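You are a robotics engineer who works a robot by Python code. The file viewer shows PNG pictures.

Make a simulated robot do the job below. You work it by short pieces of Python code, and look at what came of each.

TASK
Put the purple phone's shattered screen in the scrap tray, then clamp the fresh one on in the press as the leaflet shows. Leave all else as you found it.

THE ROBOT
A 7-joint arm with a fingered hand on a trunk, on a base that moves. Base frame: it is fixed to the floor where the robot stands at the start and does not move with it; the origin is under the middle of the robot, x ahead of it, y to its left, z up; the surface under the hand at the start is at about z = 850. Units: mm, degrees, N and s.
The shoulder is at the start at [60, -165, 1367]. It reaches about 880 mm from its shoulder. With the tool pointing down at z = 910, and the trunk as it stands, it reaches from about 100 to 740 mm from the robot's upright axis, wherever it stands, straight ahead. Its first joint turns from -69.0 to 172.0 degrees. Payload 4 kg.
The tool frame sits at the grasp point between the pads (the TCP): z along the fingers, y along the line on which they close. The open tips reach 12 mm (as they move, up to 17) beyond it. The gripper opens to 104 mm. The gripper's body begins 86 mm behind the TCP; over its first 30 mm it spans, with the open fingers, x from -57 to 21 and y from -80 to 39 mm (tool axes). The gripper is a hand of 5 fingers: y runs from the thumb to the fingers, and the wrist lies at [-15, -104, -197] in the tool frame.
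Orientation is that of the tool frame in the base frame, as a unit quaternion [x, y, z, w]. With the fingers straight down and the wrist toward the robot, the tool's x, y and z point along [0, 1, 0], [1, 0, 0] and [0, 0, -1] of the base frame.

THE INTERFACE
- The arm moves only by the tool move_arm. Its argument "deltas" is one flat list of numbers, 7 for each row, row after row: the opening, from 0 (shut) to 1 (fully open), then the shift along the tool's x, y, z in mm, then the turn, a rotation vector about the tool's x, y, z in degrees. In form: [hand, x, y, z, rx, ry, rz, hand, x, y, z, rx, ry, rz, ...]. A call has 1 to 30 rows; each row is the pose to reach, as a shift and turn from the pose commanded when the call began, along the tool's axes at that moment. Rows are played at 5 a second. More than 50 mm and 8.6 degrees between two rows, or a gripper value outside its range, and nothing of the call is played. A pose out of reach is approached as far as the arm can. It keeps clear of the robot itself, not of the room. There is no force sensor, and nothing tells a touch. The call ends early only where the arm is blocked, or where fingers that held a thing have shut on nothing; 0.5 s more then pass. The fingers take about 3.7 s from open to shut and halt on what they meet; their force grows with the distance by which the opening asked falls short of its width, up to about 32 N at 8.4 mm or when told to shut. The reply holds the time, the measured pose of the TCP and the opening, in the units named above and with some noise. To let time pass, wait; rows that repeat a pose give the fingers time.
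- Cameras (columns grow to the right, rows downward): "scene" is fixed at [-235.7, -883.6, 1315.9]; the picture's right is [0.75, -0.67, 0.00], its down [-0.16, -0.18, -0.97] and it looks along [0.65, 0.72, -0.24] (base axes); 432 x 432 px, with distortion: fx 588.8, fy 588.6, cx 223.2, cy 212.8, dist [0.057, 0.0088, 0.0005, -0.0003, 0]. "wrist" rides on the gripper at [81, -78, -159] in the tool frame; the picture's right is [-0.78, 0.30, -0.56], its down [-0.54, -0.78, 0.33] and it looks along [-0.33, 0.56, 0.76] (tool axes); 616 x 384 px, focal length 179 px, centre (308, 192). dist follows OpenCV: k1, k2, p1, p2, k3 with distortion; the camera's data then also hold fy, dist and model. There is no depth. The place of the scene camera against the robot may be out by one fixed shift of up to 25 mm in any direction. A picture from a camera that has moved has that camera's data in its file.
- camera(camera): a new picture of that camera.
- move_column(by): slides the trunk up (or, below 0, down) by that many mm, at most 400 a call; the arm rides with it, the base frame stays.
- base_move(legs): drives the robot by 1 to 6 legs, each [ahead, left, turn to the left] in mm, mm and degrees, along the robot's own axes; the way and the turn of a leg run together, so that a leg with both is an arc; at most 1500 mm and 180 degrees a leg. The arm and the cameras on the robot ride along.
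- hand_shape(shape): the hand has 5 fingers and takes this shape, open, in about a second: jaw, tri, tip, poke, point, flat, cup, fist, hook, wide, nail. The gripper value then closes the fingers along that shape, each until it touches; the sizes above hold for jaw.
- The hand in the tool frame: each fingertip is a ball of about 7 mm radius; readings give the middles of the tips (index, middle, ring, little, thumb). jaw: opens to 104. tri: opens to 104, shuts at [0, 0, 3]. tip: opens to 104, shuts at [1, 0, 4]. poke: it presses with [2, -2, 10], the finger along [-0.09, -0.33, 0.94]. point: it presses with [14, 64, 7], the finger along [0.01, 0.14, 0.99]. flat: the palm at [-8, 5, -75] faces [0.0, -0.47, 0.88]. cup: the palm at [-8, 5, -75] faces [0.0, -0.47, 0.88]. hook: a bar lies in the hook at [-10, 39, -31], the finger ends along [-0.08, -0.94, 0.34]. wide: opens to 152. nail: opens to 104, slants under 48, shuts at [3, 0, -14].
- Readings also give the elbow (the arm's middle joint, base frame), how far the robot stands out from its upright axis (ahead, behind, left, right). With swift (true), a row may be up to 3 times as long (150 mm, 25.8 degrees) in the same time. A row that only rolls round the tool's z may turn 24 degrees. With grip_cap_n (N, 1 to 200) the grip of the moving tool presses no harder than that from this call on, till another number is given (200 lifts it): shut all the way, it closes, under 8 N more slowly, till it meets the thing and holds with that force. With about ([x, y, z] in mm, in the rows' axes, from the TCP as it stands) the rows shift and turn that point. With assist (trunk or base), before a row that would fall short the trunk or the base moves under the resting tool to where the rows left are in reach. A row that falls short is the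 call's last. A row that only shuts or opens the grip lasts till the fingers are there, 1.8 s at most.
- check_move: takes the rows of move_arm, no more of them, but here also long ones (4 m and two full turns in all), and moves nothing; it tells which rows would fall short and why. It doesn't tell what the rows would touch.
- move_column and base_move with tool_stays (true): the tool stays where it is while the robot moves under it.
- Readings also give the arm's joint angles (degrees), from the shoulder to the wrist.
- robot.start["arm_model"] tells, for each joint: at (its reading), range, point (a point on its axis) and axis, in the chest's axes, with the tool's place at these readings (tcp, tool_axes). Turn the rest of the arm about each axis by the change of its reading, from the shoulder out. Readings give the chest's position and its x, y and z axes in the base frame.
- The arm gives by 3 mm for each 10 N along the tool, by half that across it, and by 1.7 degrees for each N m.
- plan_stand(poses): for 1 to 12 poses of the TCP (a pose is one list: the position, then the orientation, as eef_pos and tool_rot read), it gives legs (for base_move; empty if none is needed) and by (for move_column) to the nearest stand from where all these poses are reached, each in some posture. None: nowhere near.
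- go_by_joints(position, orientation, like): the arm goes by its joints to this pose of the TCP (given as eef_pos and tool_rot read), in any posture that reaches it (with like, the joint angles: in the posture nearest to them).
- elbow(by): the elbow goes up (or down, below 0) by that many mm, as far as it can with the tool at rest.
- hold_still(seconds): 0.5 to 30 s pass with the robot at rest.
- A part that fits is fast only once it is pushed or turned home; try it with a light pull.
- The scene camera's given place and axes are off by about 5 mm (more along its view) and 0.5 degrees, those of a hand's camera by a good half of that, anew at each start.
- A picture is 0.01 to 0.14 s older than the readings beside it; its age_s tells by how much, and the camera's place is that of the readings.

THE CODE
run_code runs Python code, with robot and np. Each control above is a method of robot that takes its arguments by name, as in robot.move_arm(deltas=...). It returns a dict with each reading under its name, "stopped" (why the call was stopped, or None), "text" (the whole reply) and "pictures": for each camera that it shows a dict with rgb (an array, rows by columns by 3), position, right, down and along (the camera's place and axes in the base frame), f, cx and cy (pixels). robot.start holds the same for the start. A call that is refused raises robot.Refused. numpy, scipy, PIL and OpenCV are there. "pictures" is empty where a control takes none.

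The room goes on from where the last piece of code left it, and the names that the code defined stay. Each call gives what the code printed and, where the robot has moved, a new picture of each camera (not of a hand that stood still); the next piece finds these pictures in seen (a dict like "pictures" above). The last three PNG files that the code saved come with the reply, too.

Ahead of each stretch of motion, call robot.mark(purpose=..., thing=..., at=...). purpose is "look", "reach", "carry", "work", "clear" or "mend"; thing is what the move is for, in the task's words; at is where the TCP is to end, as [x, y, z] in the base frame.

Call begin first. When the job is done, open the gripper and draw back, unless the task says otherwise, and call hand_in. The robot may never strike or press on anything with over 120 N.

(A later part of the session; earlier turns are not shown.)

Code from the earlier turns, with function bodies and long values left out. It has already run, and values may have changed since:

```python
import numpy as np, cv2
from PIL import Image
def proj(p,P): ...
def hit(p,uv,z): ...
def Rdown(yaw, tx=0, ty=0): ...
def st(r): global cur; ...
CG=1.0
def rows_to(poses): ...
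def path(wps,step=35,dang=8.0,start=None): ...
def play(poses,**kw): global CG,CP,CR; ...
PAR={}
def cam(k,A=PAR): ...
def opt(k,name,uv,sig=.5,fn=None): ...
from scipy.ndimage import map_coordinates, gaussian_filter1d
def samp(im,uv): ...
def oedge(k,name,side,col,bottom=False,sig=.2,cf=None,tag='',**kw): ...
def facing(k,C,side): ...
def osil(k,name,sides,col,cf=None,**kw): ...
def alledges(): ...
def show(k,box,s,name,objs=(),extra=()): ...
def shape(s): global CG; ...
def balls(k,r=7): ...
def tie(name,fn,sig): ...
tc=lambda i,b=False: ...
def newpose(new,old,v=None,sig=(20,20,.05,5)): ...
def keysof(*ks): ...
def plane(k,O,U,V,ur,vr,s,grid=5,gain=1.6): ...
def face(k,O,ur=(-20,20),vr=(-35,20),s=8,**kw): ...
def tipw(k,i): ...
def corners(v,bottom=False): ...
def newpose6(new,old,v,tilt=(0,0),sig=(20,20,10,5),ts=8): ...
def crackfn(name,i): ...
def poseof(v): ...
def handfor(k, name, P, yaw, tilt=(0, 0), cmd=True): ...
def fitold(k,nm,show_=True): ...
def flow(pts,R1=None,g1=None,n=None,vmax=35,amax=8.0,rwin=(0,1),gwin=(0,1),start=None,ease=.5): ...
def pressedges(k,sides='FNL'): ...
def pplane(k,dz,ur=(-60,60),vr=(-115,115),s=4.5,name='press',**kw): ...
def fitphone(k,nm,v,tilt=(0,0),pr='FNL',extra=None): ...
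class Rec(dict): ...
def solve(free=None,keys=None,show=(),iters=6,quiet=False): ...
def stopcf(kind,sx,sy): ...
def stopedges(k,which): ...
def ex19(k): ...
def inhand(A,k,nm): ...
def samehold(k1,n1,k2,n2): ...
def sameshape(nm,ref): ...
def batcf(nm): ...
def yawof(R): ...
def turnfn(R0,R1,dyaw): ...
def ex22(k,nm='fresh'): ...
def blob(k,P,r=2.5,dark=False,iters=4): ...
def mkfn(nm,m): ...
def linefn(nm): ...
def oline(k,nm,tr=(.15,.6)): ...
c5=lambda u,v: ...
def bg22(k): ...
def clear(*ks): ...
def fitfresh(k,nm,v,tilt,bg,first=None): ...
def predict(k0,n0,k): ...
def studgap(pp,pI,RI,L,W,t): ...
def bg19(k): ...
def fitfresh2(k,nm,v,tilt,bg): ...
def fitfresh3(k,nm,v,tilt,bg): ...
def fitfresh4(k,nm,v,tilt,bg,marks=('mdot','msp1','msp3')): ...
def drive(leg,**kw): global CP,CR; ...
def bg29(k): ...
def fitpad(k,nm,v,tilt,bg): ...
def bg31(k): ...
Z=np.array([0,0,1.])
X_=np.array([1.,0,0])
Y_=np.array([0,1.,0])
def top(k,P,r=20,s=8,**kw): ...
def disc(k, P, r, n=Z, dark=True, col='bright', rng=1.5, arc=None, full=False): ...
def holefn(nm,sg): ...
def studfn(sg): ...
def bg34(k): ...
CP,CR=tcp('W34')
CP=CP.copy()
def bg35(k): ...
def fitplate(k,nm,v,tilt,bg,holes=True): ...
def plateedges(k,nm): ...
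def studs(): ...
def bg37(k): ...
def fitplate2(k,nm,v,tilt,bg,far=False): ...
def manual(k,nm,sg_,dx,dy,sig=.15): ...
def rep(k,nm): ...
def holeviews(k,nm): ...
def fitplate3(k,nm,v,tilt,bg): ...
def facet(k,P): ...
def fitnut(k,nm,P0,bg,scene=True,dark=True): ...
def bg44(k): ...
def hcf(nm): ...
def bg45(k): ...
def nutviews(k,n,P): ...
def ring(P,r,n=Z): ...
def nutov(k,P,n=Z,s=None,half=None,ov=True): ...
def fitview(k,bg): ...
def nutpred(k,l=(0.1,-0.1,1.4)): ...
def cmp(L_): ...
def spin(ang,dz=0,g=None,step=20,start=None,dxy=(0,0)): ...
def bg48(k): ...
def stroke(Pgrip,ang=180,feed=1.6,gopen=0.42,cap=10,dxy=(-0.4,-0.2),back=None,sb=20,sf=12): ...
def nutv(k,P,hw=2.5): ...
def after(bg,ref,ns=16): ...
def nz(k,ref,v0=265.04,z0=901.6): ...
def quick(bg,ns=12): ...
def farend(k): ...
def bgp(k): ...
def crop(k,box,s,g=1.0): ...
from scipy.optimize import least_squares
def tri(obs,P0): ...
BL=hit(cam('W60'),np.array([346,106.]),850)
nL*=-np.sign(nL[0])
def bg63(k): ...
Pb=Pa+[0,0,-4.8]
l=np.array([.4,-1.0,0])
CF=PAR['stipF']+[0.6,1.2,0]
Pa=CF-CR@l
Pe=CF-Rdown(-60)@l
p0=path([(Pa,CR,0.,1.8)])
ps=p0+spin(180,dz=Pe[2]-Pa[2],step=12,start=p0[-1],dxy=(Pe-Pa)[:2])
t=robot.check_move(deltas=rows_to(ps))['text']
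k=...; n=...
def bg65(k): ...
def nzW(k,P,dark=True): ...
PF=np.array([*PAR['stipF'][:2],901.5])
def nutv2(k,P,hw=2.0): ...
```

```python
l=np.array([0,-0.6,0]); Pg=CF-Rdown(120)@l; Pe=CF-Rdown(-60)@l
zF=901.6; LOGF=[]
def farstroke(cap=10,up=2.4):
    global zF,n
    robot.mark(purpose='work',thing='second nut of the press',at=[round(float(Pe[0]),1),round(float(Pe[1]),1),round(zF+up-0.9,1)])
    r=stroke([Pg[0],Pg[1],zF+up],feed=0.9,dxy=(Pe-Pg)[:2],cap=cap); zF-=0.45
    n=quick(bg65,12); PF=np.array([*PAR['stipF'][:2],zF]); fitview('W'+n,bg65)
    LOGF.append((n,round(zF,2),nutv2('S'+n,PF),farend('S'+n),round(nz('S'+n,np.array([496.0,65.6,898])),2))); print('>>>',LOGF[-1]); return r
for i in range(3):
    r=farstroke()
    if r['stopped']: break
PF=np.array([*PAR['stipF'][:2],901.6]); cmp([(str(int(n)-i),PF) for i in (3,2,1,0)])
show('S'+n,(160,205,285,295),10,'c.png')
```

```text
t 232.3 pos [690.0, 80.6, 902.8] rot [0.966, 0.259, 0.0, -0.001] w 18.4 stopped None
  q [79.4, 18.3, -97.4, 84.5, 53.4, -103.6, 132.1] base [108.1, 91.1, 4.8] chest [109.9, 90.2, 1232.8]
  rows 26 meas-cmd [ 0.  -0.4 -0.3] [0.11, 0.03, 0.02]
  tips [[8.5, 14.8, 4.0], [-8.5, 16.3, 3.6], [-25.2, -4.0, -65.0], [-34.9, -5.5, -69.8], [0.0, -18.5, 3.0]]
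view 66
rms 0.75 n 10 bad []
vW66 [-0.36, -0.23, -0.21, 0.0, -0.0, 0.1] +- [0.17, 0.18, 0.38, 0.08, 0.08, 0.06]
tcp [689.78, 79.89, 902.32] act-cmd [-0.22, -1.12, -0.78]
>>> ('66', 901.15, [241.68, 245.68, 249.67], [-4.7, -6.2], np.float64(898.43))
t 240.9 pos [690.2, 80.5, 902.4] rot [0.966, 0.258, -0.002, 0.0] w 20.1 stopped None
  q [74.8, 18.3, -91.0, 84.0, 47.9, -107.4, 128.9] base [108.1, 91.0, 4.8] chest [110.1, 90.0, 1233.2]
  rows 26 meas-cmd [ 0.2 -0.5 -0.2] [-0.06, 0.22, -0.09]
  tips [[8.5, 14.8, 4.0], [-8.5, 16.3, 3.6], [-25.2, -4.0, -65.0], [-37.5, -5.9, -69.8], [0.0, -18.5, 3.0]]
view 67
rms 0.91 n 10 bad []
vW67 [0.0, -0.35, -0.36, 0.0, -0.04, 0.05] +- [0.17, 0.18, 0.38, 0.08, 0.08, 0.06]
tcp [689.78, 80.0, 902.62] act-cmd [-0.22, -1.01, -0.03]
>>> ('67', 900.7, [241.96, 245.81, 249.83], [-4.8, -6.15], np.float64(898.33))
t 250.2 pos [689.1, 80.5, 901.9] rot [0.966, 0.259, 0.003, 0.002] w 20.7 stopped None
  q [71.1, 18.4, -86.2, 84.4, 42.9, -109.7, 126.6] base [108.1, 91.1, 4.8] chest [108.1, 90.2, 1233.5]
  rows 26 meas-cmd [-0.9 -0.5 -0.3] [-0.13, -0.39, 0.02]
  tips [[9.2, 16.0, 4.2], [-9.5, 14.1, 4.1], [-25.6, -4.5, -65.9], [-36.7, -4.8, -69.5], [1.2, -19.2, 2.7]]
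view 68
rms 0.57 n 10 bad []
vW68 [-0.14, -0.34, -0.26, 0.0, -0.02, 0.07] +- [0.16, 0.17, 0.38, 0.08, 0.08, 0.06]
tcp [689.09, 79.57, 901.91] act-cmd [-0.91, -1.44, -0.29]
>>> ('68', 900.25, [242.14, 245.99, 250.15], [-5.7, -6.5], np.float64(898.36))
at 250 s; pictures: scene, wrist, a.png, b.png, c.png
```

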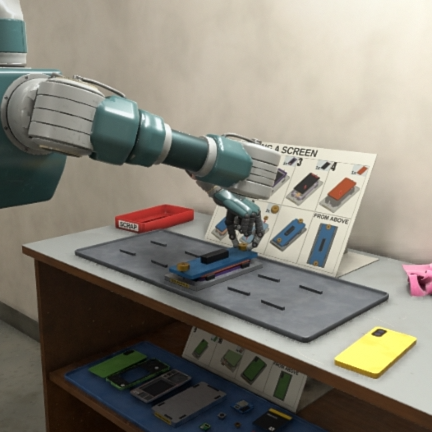

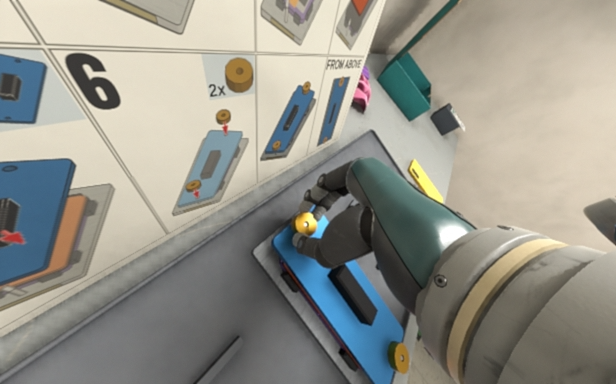

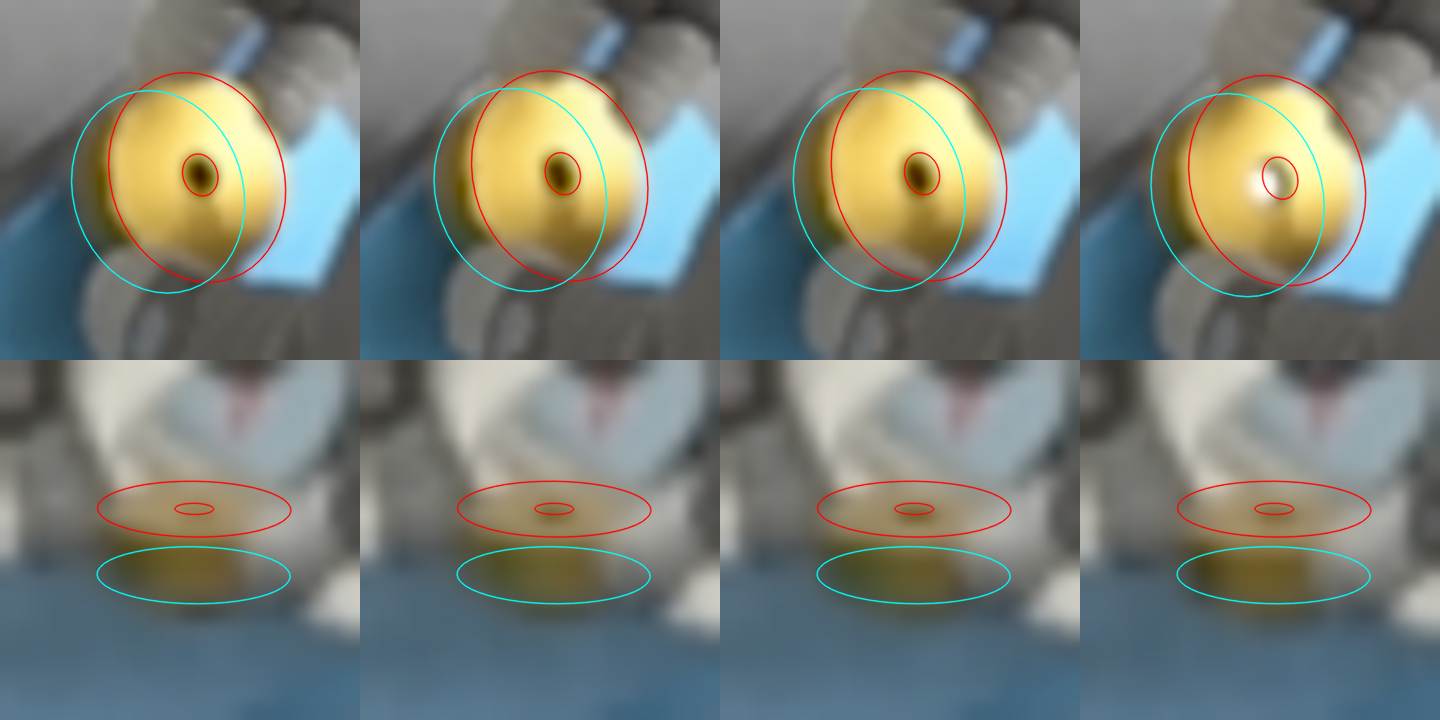

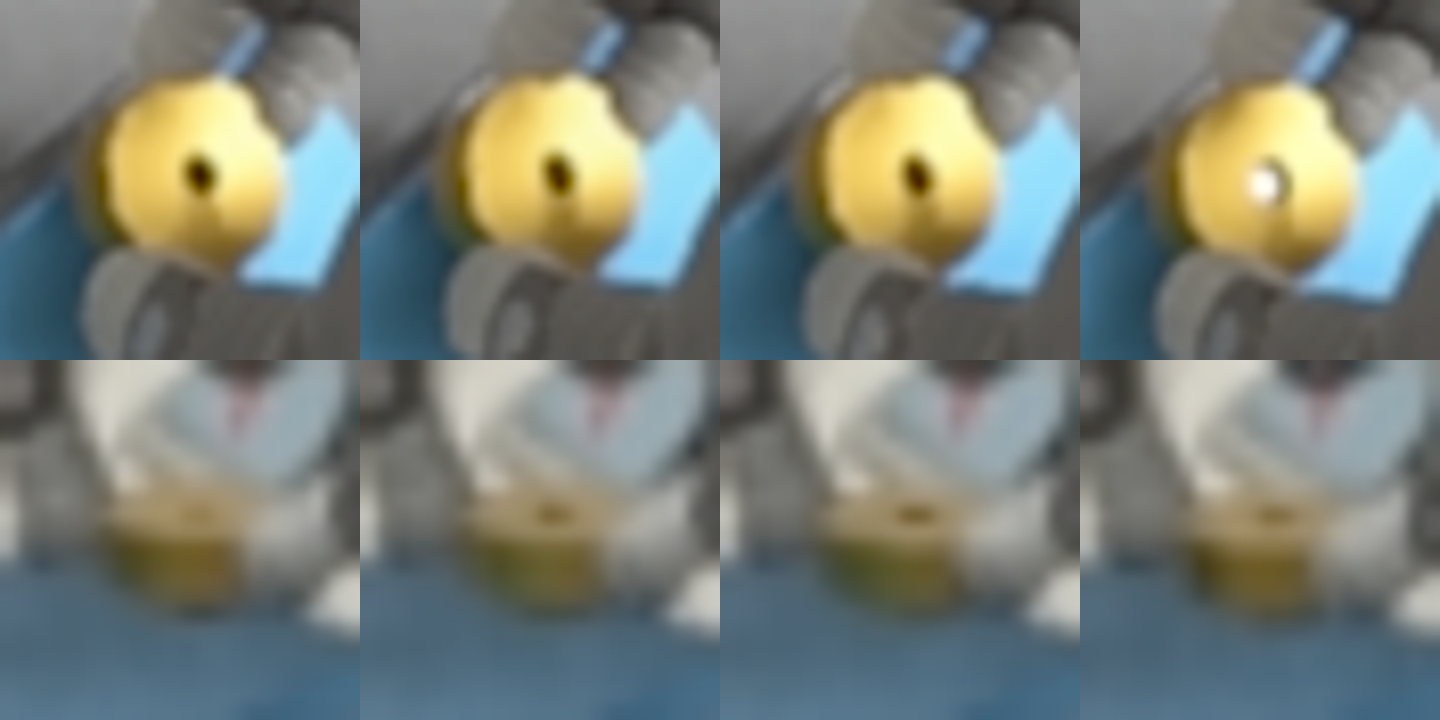

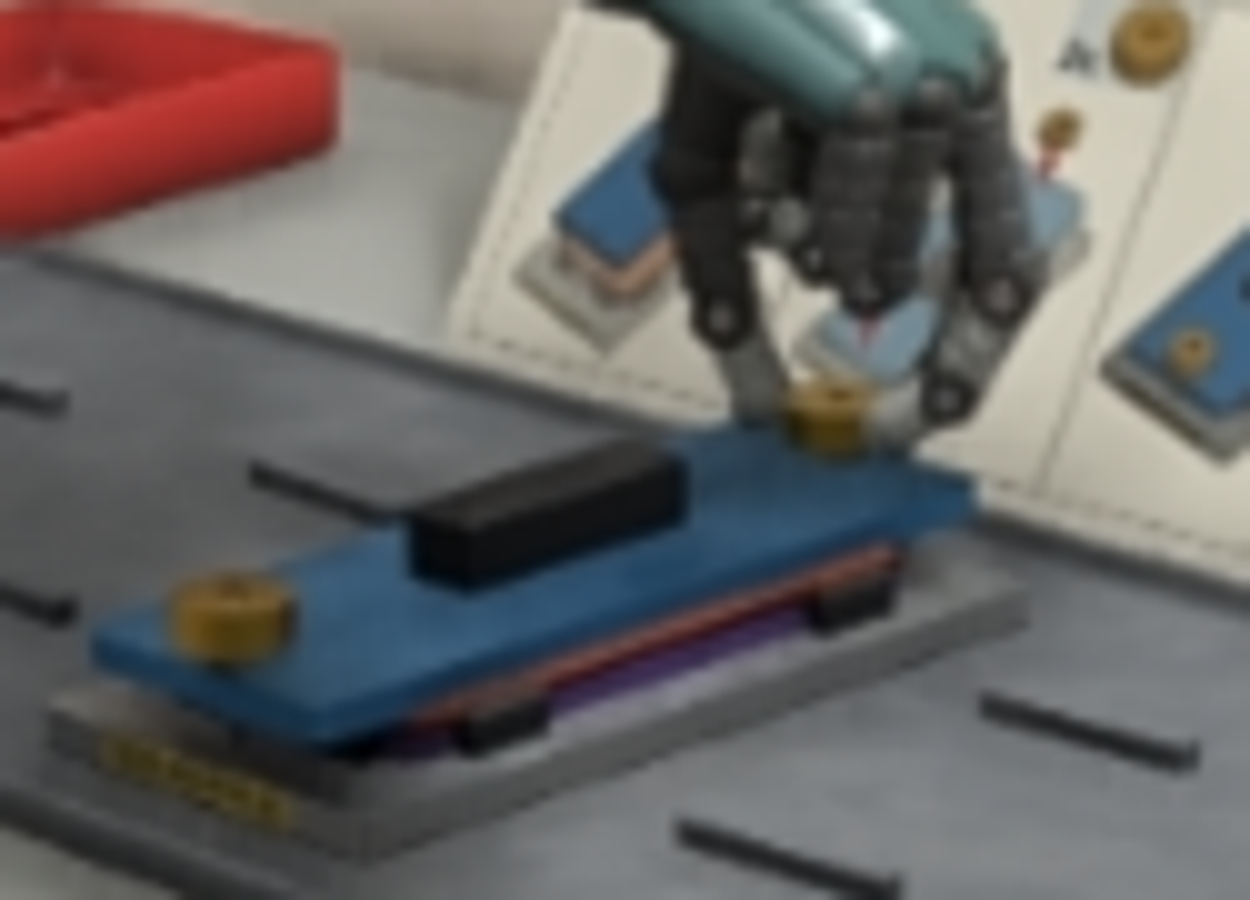

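```python
def elb(): 
    e=np.array(cur['elbow']); print('elbow',e,'to leaflet',round((e-BL)@nL)); return (e-BL)@nL,e[2]
elb()
for i in range(4):
    r=farstroke(); d,ez=elb()
    if r['stopped'] or d<150 or ez<1020 or LOGF[-1][2][1]+LOGF[-1][2][2]-LOGF[-2][2][1]-LOGF[-2][2][2]<0.1: break
PF=np.array([*PAR['stipF'][:2],900]); cmp([(str(int(n)-i),PF) for i in (3,2,1,0)])
show('S'+n,(160,205,285,295),10,'c.png')
```

```text
elbow [ 495.4 -129.6 1126. ] to leaflet 383
t 258.8 pos [689.3, 79.7, 902.1] rot [0.966, 0.259, 0.0, 0.001] w 19.6 stopped None
  q [70.7, 18.3, -85.7, 84.1, 42.7, -109.8, 126.2] base [108.1, 91.1, 4.8] chest [108.2, 90.1, 1234.0]
  rows 26 meas-cmd [-0.7 -1.3  0.4] [-0.11, -0.03, 0.02]
  tips [[8.8, 14.4, 4.4], [-9.2, 16.0, 3.8], [-24.6, -3.8, -65.8], [-36.7, -6.0, -71.1], [0.2, -18.6, 3.3]]
view 69
rms 1.37 n 10 bad []
vW69 [-0.23, -0.24, -0.45, 0.01, -0.01, 0.18] +- [0.17, 0.18, 0.39, 0.08, 0.08, 0.06]
tcp [689.53, 79.99, 901.56] act-cmd [-0.46, -1.02, -0.19]
>>> ('69', 899.8, [242.48, 246.43, 250.43], [-6.15, -6.7], np.float64(898.38))
elbow [ 493.9 -129.  1126.6] to leaflet 384
t 267.9 pos [689.9, 78.8, 900.5] rot [0.965, 0.261, 0.006, -0.001] w 21.1 stopped None
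  q [70.7, 18.6, -86.1, 84.6, 42.4, -109.2, 126.7] base [108.0, 91.1, 4.8] chest [108.2, 89.5, 1235.1]
  rows 26 meas-cmd [-0.1 -2.2 -0.8] [0.29, -0.63, 0.27]
  tips [[9.0, 16.0, 3.4], [-9.3, 14.6, 3.2], [-24.6, -3.8, -65.8], [-36.7, -6.0, -71.1], [0.1, -19.4, 3.0]]
view 70
rms 1.06 n 10 bad []
vW70 [-0.19, 0.38, -0.51, 0.01, -0.01, 0.13] +- [0.16, 0.18, 0.38, 0.08, 0.08, 0.06]
tcp [689.7, 79.08, 899.8] act-cmd [-0.3, -1.93, -1.5]
>>> ('70', 899.35, [242.61, 246.61, 250.58], [-6.7, -6.75], np.float64(898.36))
elbow [ 496.2 -131.8 1126.2] to leaflet 382
t 276.4 pos [689.5, 78.6, 899.8] rot [0.966, 0.258, 0.005, 0.001] w 19.4 stopped None
  q [70.3, 18.5, -85.5, 84.5, 41.8, -109.8, 126.4] base [108.0, 91.1, 4.8] chest [107.4, 89.6, 1233.3]
  rows 26 meas-cmd [-0.5 -2.4 -1. ] [0.04, -0.58, -0.09]
  tips [[9.2, 14.3, 4.4], [-9.3, 14.6, 3.2], [-24.6, -3.8, -65.8], [-36.6, -4.9, -70.8], [0.1, -19.4, 3.0]]
view 71
rms 1.26 n 10 bad []
vW71 [1.21, 0.07, -0.22, -0.01, 0.01, 0.1] +- [0.16, 0.18, 0.38, 0.08, 0.08, 0.06]
tcp [689.67, 78.9, 899.7] act-cmd [-0.33, -2.11, -1.15]
>>> ('71', 898.9, [243.09, 246.74, 250.87], [-7.15, -6.8], np.float64(898.43))
elbow [ 495.9 -132.3 1127.2] to leaflet 383
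t 284.8 pos [689.4, 79.0, 899.7] rot [0.966, 0.259, 0.001, -0.001] w 17.8 stopped None
  q [70.2, 18.4, -85.0, 84.1, 42.0, -109.8, 125.8] base [108.0, 91.1, 4.8] chest [108.8, 90.9, 1233.8]
  rows 26 meas-cmd [-0.6 -2.  -0.7] [0.14, -0.08, 0.02]
  tips [[9.2, 14.3, 4.4], [-9.3, 14.6, 3.2], [-24.3, -3.6, -65.0], [-36.9, -6.0, -69.7], [-1.1, -20.2, 2.4]]
view 72
rms 1.38 n 10 bad [(('W72', 'stipN'), [-0.4, -4.0])]
vW72 [0.3, 0.05, -0.46, 0.01, -0.01, 0.12] +- [0.16, 0.18, 0.38, 0.08, 0.08, 0.06]
tcp [689.8, 78.57, 899.3] act-cmd [-0.2, -2.44, -1.1]
>>> ('72', 898.45, [243.22, 246.72, 250.82], [-7.3, -6.75], np.float64(898.39))
elbow [ 495.9 -132.3 1127.2] to leaflet 383
at 285 s; pictures: scene, wrist, a.png, b.png, c.png
```

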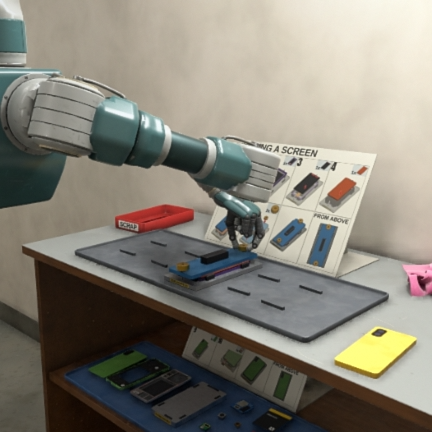

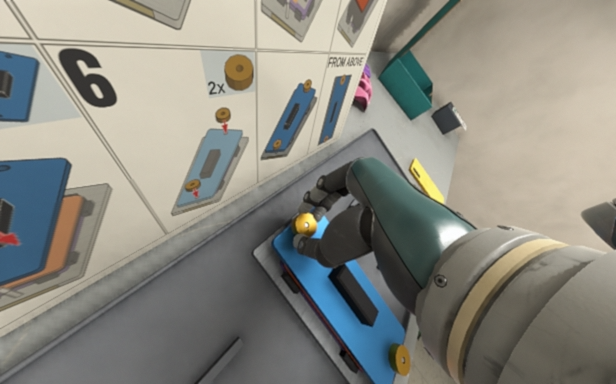

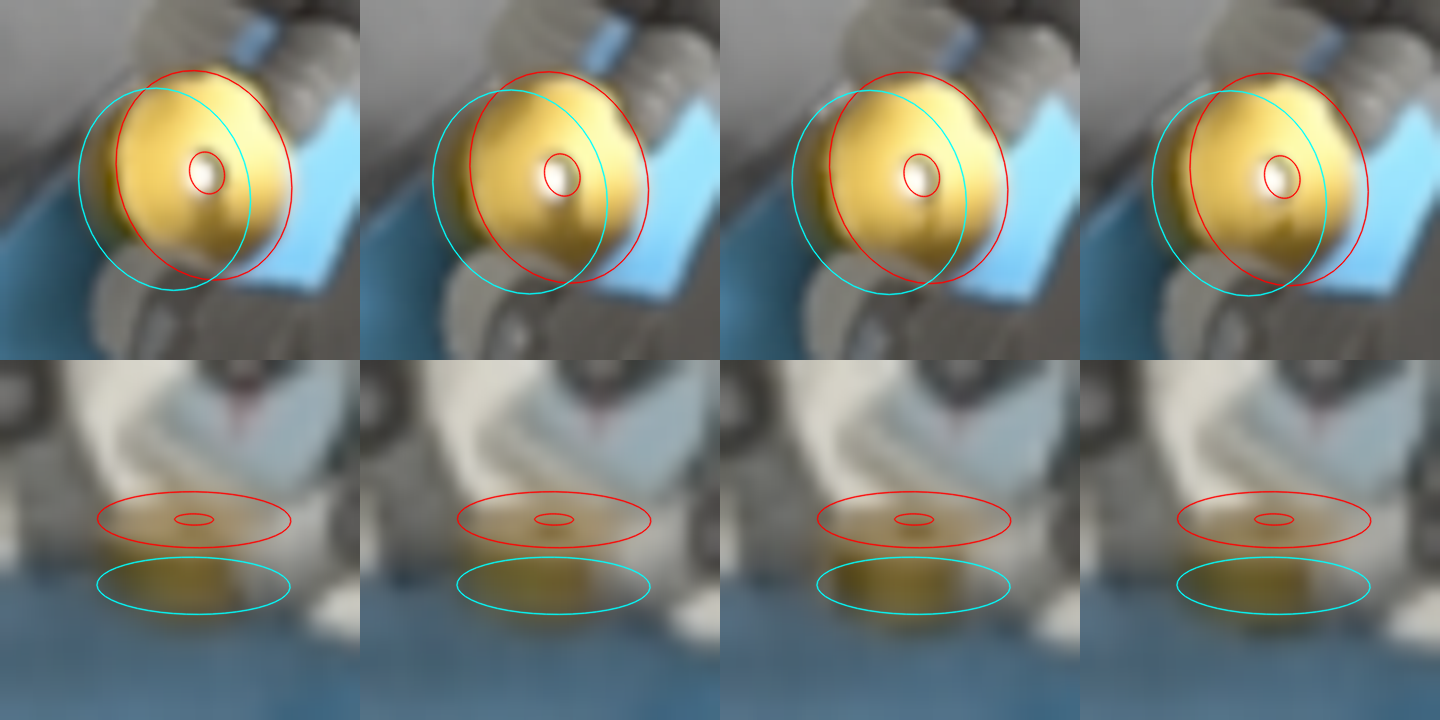

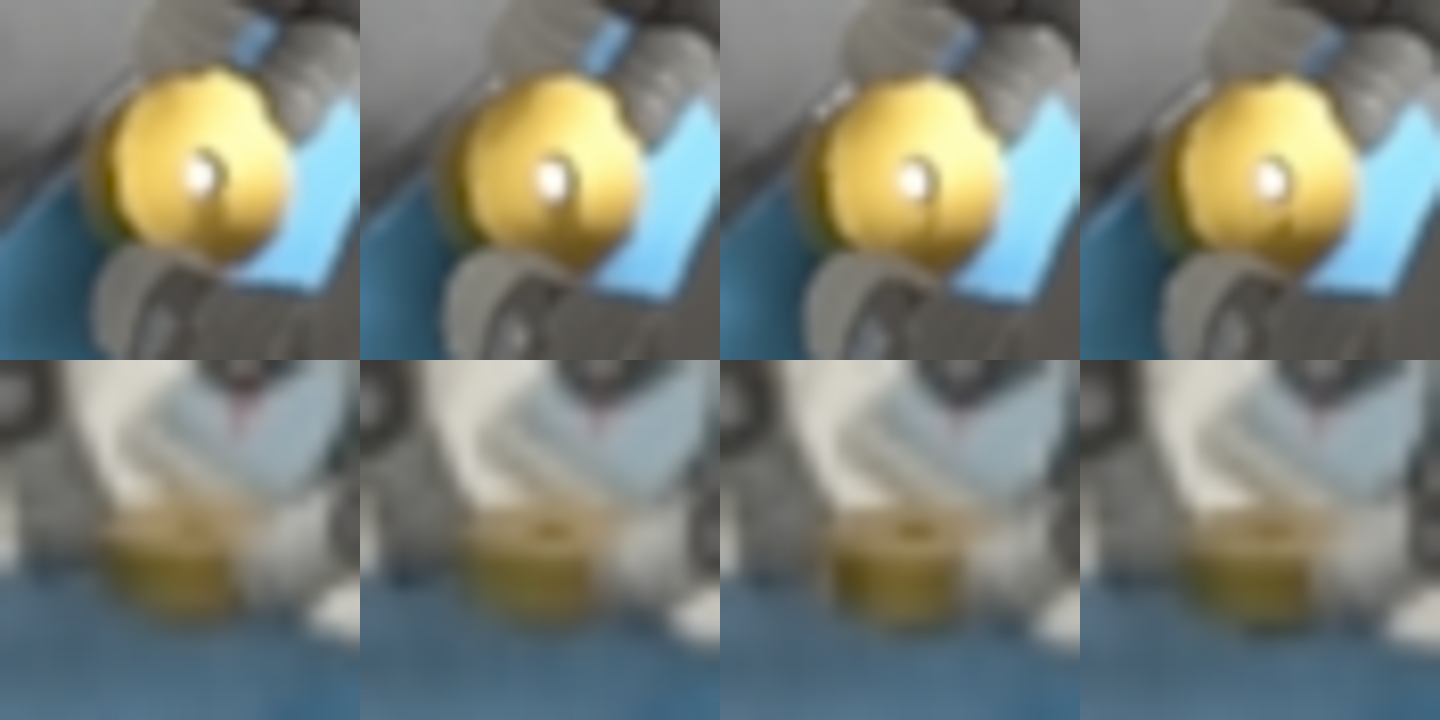

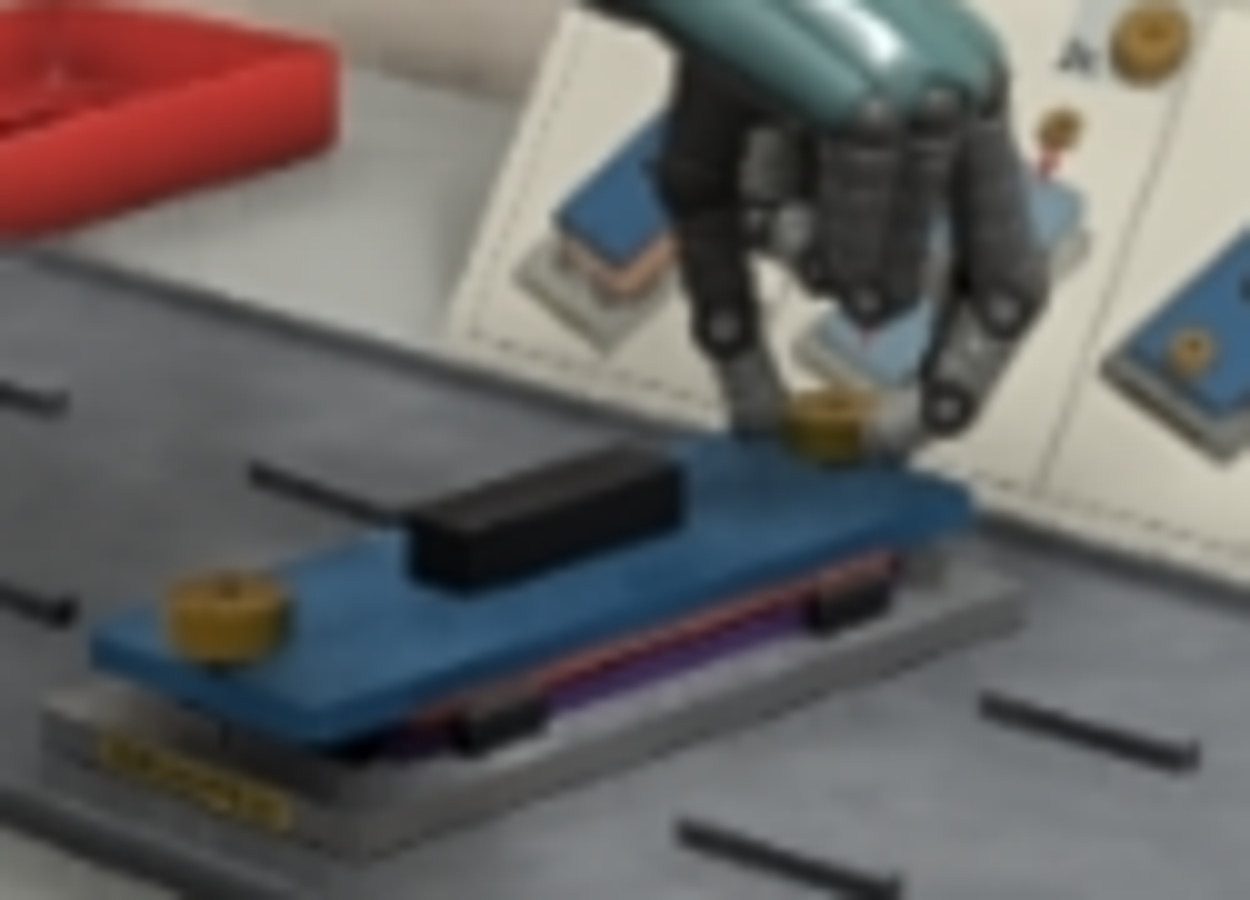

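```python
import cv2
def shift(k0,k1,box,ch=None):
    def g(k):
        im=cam(k)['rgb'].astype(np.float32); return (im.mean(-1) if ch is None else ch(im))
    A,B=g(k0),g(k1); U,V=np.meshgrid(np.arange(box[0],box[2]+.01,.5),np.arange(box[1],box[3]+.01,.5)); a=map_coordinates(A,[V,U],order=3)
    from scipy.ndimage import spline_filter
    Bs=spline_filter(B,3)
    s=least_squares(lambda x:(map_coordinates(Bs,[V+x[1],U+x[0]],order=3,prefilter=False)*x[2]+x[3]-a).ravel(),[0.01,0.01,1,0],diff_step=1e-2)
    return s.x[:2].round(2).tolist()
for i in list(range(62,73)):
    k='S%d'%i
    print(k,'pressNL',shift('S44',k,(162,272,170,281)),'pressNR',shift('S44',k,(190,284,204,293)),'pressFR',shift('S44',k,(257,261,265,270)),'stopF',shift('S44',k,(239,265,251,270)),'stopN',shift('S44',k,(204,277,216,282)),'nutN',shift('S65',k,(175,260,192,273)),'nutF',shift('S71',k,(240,242.5,246,253)) if i>=68 else '','plateFR',shift('S71',k,(252,253,260,260)))
for i in range(48,62):
    k='S%d'%i
    print(k,'pressNL',shift('S44',k,(162,272,170,281)),'pressNR',shift('S44',k,(190,284,204,293)),'pressFR',shift('S44',k,(257,261,265,270)),'stopF',shift('S44',k,(239,265,251,270)),'stopN',shift('S44',k,(204,277,216,282)))
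PF=np.array([*PAR['stipF'][:2],898.4])
Image.fromarray(np.hstack([top(k,PF,r=18,s=10,grid=100) for k in ('W69','W70','W71','W72')])).save('a.png')
Image.fromarray(np.vstack([crop(k,(160,235,270,292),11,1.4) for k in ['S70','S71','S72']])).save('c.png')
```

```text
S62 pressNL [0.15, 0.03] pressNR [-0.11, -0.07] pressFR [0.0, 0.0] stopF [-0.06, -0.0] stopN [-0.08, -0.04] nutN [0.06, 0.05] nutF  plateFR [-0.19, 0.13]
S63 pressNL [0.16, 0.1] pressNR [-0.0, -0.02] pressFR [-0.43, 0.19] stopF [-0.11, 0.13] stopN [-0.07, -0.04] nutN [0.13, 0.02] nutF  plateFR [-0.18, 0.08]
S64 pressNL [0.02, 0.02] pressNR [-0.07, 0.02] pressFR [-0.37, 0.21] stopF [-0.09, 0.16] stopN [-0.1, -0.01] nutN [0.15, 0.07] nutF  plateFR [-0.61, -0.06]
S65 pressNL [0.14, 0.23] pressNR [0.39, -0.06] pressFR [-0.31, 0.13] stopF [-0.06, 0.0] stopN [-0.16, -0.02] nutN [-0.0, 0.0] nutF  plateFR [-0.39, -0.13]
S66 pressNL [0.03, 0.21] pressNR [0.97, 0.01] pressFR [-0.32, 0.12] stopF [-0.03, -0.01] stopN [-0.27, 0.04] nutN [0.15, 0.01] nutF  plateFR [-0.4, -0.14]
S67 pressNL [-0.16, 0.29] pressNR [1.07, 0.01] pressFR [-0.34, 0.12] stopF [-0.03, -0.0] stopN [-0.25, 0.04] nutN [0.17, 0.04] nutF  plateFR [-0.38, -0.14]
S68 pressNL [0.05, 0.22] pressNR [0.61, 0.12] pressFR [-0.4, 0.12] stopF [-0.07, -0.0] stopN [-0.29, 0.05] nutN [0.18, 0.03] nutF [-0.63, -0.72] plateFR [0.06, -0.05]
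S69 pressNL [-0.53, 0.36] pressNR [0.56, 0.25] pressFR [-0.55, 0.24] stopF [-0.23, 0.06] stopN [-0.47, 0.08] nutN [-0.01, 0.07] nutF [-0.54, -0.31] plateFR [-0.14, -0.12]
S70 pressNL [-0.56, 0.36] pressNR [0.6, 0.39] pressFR [-0.78, 0.31] stopF [-0.32, 0.12] stopN [-0.66, 0.15] nutN [-0.03, 0.07] nutF [-0.41, -0.09] plateFR [-0.19, -0.12]
S71 pressNL [-0.23, 0.32] pressNR [0.89, 0.3] pressFR [-0.57, 0.33] stopF [-0.26, 0.1] stopN [-0.72, 0.12] nutN [-0.06, 0.08] nutF [-0.0, -0.0] plateFR [-0.0, -0.0]
S72 pressNL [-0.25, 0.37] pressNR [0.45, 0.34] pressFR [-0.74, 0.23] stopF [-0.39, 0.09] stopN [-0.73, 0.06] nutN [-0.1, 0.08] nutF [-0.29, 0.01] plateFR [-0.35, -0.01]
S48 pressNL [-0.23, 0.11] pressNR [0.08, 0.0] pressFR [-0.01, -0.01] stopF [-0.03, 0.0] stopN [-0.02, 0.03]
S49 pressNL [-0.12, 0.17] pressNR [0.22, 0.11] pressFR [0.0, -0.0] stopF [-0.07, 0.03] stopN [-0.07, 0.05]
S50 pressNL [-0.26, 0.21] pressNR [1.48, 0.13] pressFR [0.03, 0.02] stopF [-0.07, 0.03] stopN [-0.13, 0.08]
S51 pressNL [-0.11, 0.19] pressNR [0.19, 0.12] pressFR [-0.0, -0.02] stopF [-0.07, 0.02] stopN [-0.07, 0.05]
S52 pressNL [-0.1, 0.18] pressNR [0.18, 0.12] pressFR [-0.02, -0.01] stopF [-0.05, 0.03] stopN [-0.06, 0.06]
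S53 pressNL [0.02, 0.19] pressNR [0.22, 0.11] pressFR [-0.01, -0.01] stopF [-0.06, 0.03] stopN [-0.08, 0.06]
S54 pressNL [0.01, 0.19] pressNR [0.2, 0.11] pressFR [-0.01, -0.0] stopF [-0.05, 0.03] stopN [-0.06, 0.05]
S55 pressNL [0.02, 0.2] pressNR [0.18, 0.12] pressFR [-0.01, -0.01] stopF [-0.05, 0.03] stopN [-0.12, 0.06]
S56 pressNL [-0.1, 0.16] pressNR [0.18, 0.11] pressFR [-0.01, -0.01] stopF [-0.08, 0.02] stopN [-0.1, 0.07]
S57 pressNL [-0.11, 0.16] pressNR [0.21, 0.08] pressFR [-0.01, -0.02] stopF [-0.05, 0.02] stopN [-0.11, 0.06]
S58 pressNL [0.09, 0.17] pressNR [0.36, 0.07] pressFR [-0.04, -0.01] stopF [-0.09, 0.03] stopN [-0.18, 0.06]
S59 pressNL [-0.04, 0.15] pressNR [0.31, 0.01] pressFR [-0.02, -0.0] stopF [-0.06, 0.0] stopN [-0.19, 0.07]
S60 pressNL [0.14, 0.16] pressNR [0.09, -0.01] pressFR [0.02, 0.0] stopF [-0.06, 0.0] stopN [-0.08, -0.01]
S61 pressNL [-0.01, 0.15] pressNR [0.02, -0.05] pressFR [0.01, -0.0] stopF [-0.04, -0.01] stopN [-0.06, -0.01]
at 285 s; pictures: a.png, c.png
```

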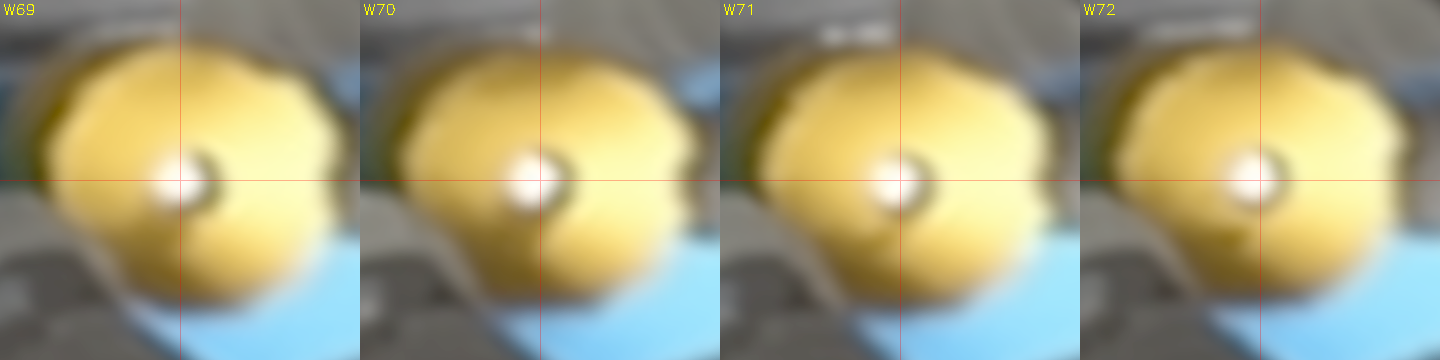

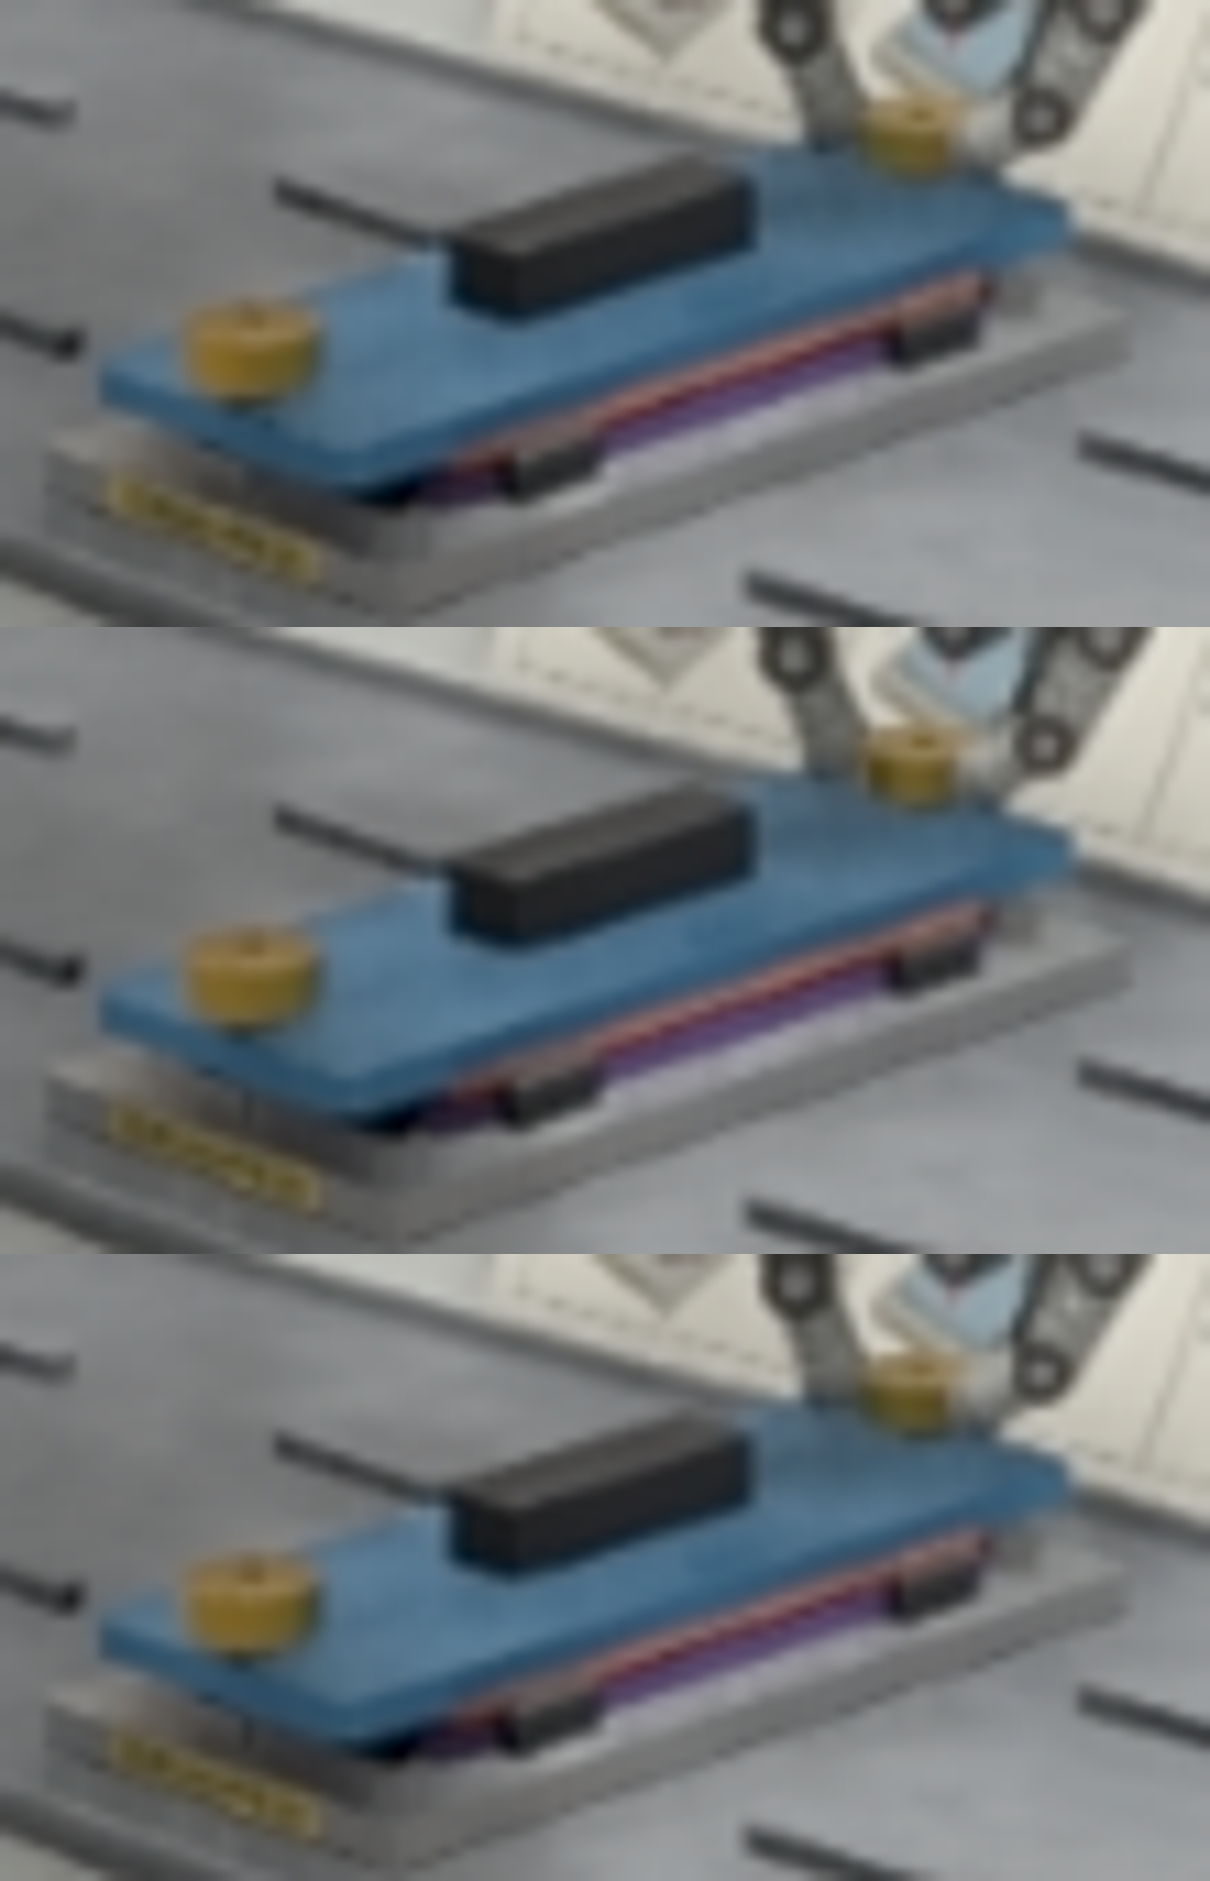

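```python
def rimfit(k,P,arcs,ch=0,rng=(11.5,16.5)):
    P=np.array(P,float); th=np.radians(np.concatenate([np.arange(a,b,2.) for a,b in arcs])); D=np.outer(np.cos(th),X_)+np.outer(np.sin(th),Y_); s_=np.arange(*rng,.03)
    for it in range(3):
        pr=samp(cam(k)['rgb'],proj(cam(k),P+D[:,None]*s_[None,:,None])); pr=pr[...,ch] if isinstance(ch,int) else ch(pr)
        rr=s_[(-gaussian_filter1d(pr,6,axis=1,order=1)).argmax(1)]
        M=np.c_[np.cos(th),np.sin(th),np.ones(len(th)),np.cos(12*th),np.sin(12*th)]; w=np.ones(len(th))
        for _ in range(6): x=np.linalg.lstsq(M*w[:,None],rr*w,rcond=None)[0]; e=rr-M@x; w=1/(1+(e/.4)**2)
        P=P+[x[0],x[1],0]
    return P,round(x[2],2),round(np.hypot(x[3],x[4]),2),round((np.degrees(np.arctan2(x[4],x[3]))/12+15)%30,1)
for k in ('W68','W69','W70','W71','W72'):
    Pc,rr,amp,ph=rimfit(k,PF,[(10,90),(150,235)])
    c=cam(k); d=Pc-c['position']; tan=np.hypot(*d[:2])/-d[2]; d[2]=0; d/=np.linalg.norm(d); s_=np.arange(-6,6.01,.5); e=np.cross(Z,d)
    pr=np.mean([samp(c['rgb'],proj(c,Pc+s_[:,None]*d+o*e)) for o in (-.7,0,.7)],0)
    print(k,Pc.round(2).tolist(),rr,amp,ph,round(tan,2)); print('  R',pr[:,0].round().astype(int).tolist()); print('  B',pr[:,2].round().astype(int).tolist())
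```

```text
W68 [687.89, 79.41, 898.4] 14.41 0.07 4.4 0.71
  R [225, 225, 227, 232, 239, 246, 249, 250, 249, 248, 241, 220, 186, 151, 127, 122, 137, 168, 205, 236, 252, 256, 255, 254, 255]
  B [76, 87, 102, 122, 147, 173, 195, 210, 220, 223, 215, 190, 151, 108, 74, 56, 57, 76, 103, 127, 140, 144, 144, 143, 144]
W69 [688.23, 79.01, 898.4] 14.47 0.12 28.4 0.72
  R [230, 230, 232, 236, 241, 248, 252, 254, 253, 251, 248, 236, 210, 175, 142, 126, 131, 154, 188, 221, 244, 254, 255, 254, 253]
  B [78, 88, 103, 124, 149, 176, 200, 217, 228, 232, 229, 214, 183, 140, 98, 69, 61, 72, 95, 120, 138, 145, 144, 142, 140]
W70 [687.71, 80.01, 898.4] 14.32 0.22 7.0 0.7
  R [205, 204, 204, 205, 210, 219, 230, 239, 244, 246, 243, 232, 207, 173, 144, 131, 137, 161, 195, 228, 248, 255, 254, 253, 252]
  B [66, 73, 82, 97, 117, 143, 170, 195, 214, 224, 225, 210, 179, 138, 99, 73, 64, 74, 95, 117, 131, 134, 132, 129, 127]
W71 [687.44, 80.19, 898.4] 14.33 0.34 10.2 0.71
  R [229, 232, 233, 234, 234, 236, 239, 242, 244, 247, 247, 240, 220, 192, 166, 151, 151, 167, 195, 226, 247, 255, 255, 253, 253]
  B [71, 77, 86, 98, 112, 130, 151, 172, 191, 205, 212, 206, 184, 150, 115, 89, 77, 80, 97, 118, 133, 137, 135, 132, 130]
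W72 [688.16, 80.3, 898.4] 14.43 0.21 11.7 0.71
  R [219, 220, 219, 217, 218, 222, 229, 238, 244, 247, 247, 244, 235, 217, 194, 179, 180, 197, 218, 236, 247, 252, 254, 253, 253]
  B [71, 78, 87, 99, 115, 137, 161, 186, 206, 218, 223, 219, 203, 174, 138, 107, 93, 94, 102, 110, 114, 115, 115, 114, 113]
at 285 s; pictures: none, as the robot has not moved
```

```python
CF=np.array([688.7,81.6,0]); l=np.array([0,-0.6,0])
def at(C,yaw,z): P=C-Rdown(yaw)@l; P[2]=z; return P
def twist(C,ang,z,step=7.5,g=0.0,start=None):
    P0,R0,g0=start or (CP,CR,CG); P1=at(C,yawof(R0)-ang,z); d=P1-P0
    return spin(ang,dz=d[2],g=g,step=step,start=(P0,R0,g0),dxy=d[:2])
def status(ref):
    global n
    n=quick(None,12); k='S'+n
    print('>>> view',n,'yaw',round(yawof(CR),1),'stopF',shift(ref,k,(239,265,251,270)),'stopN',shift(ref,k,(204,277,216,282)),'label',shift(ref,k,(169,277,191,290),lambda im:im[...,0]-im[...,2]),'ends',farend(k))
robot.mark(purpose='work',thing='second nut of the press',at=[float(x) for x in at(CF,-15,900).round(1)])
p0=[(CP.copy(),CR,0.42)]; r=play(p0+twist(CF,-90,901.0,step=18,g=0.42,start=p0[-1])); status('S72'); n0=n
p0=[(CP.copy(),CR,0.0)]; r=play(p0+twist(CF,45,899.9,start=p0[-1]),grip_cap_n=10); status('S72')
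PF=np.array([688.1,80.3,898.1])
Image.fromarray(np.hstack([top(k,PF,r=22,s=11,grid=100,gain=1.3) for k in ('W72','W'+n0,'W'+n)])).save('a.png')
Image.fromarray(np.vstack([crop(k,(160,235,270,292),11,1.4) for k in ['S72','S'+n0,'S'+n]])).save('c.png')
```

```text
t 287.6 pos [689.5, 80.8, 899.4] rot [0.499, 0.866, 0.001, 0.004] w 44.2 stopped None
  q [77.4, 41.5, -96.5, 100.6, 49.6, -49.3, 48.6] base [108.1, 91.1, 4.8] chest [107.7, 90.0, 1233.9]
  rows 6 meas-cmd [ 0.3 -1.1 -1.6] [-0.13, -0.45, 0.1]
  tips [[8.7, 28.9, 4.7], [-8.6, 28.8, 4.5], [-25.4, -6.9, -55.6], [-37.1, -8.5, -61.2], [-0.5, -30.0, 3.4]]
view 73
>>> view 73 yaw 30.0 stopF [-0.02, -0.01] stopN [0.08, 0.06] label [-0.19, -0.1] ends [-7.2, -6.95]
t 290.8 pos [688.0, 81.5, 900.4] rot [0.792, 0.611, 0.002, -0.001] w 19.6 stopped None
  q [73.6, 31.8, -92.2, 100.4, 36.6, -83.0, 94.5] base [108.1, 91.1, 4.8] chest [110.2, 91.1, 1232.4]
  rows 7 meas-cmd [-1.3  0.1  0.5] [0.23, -0.11, 0.3]
  tips [[9.1, 13.5, 4.5], [-8.9, 15.5, 3.8], [-25.6, -4.5, -65.0], [-36.9, -4.7, -69.3], [-2.9, -18.1, 2.3]]
view 74
>>> view 74 yaw -15.0 stopF [0.0, -0.01] stopN [0.05, -0.03] label [-0.27, -0.11] ends [-7.2, -6.8]
at 291 s; pictures: scene, wrist, a.png, c.png
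```

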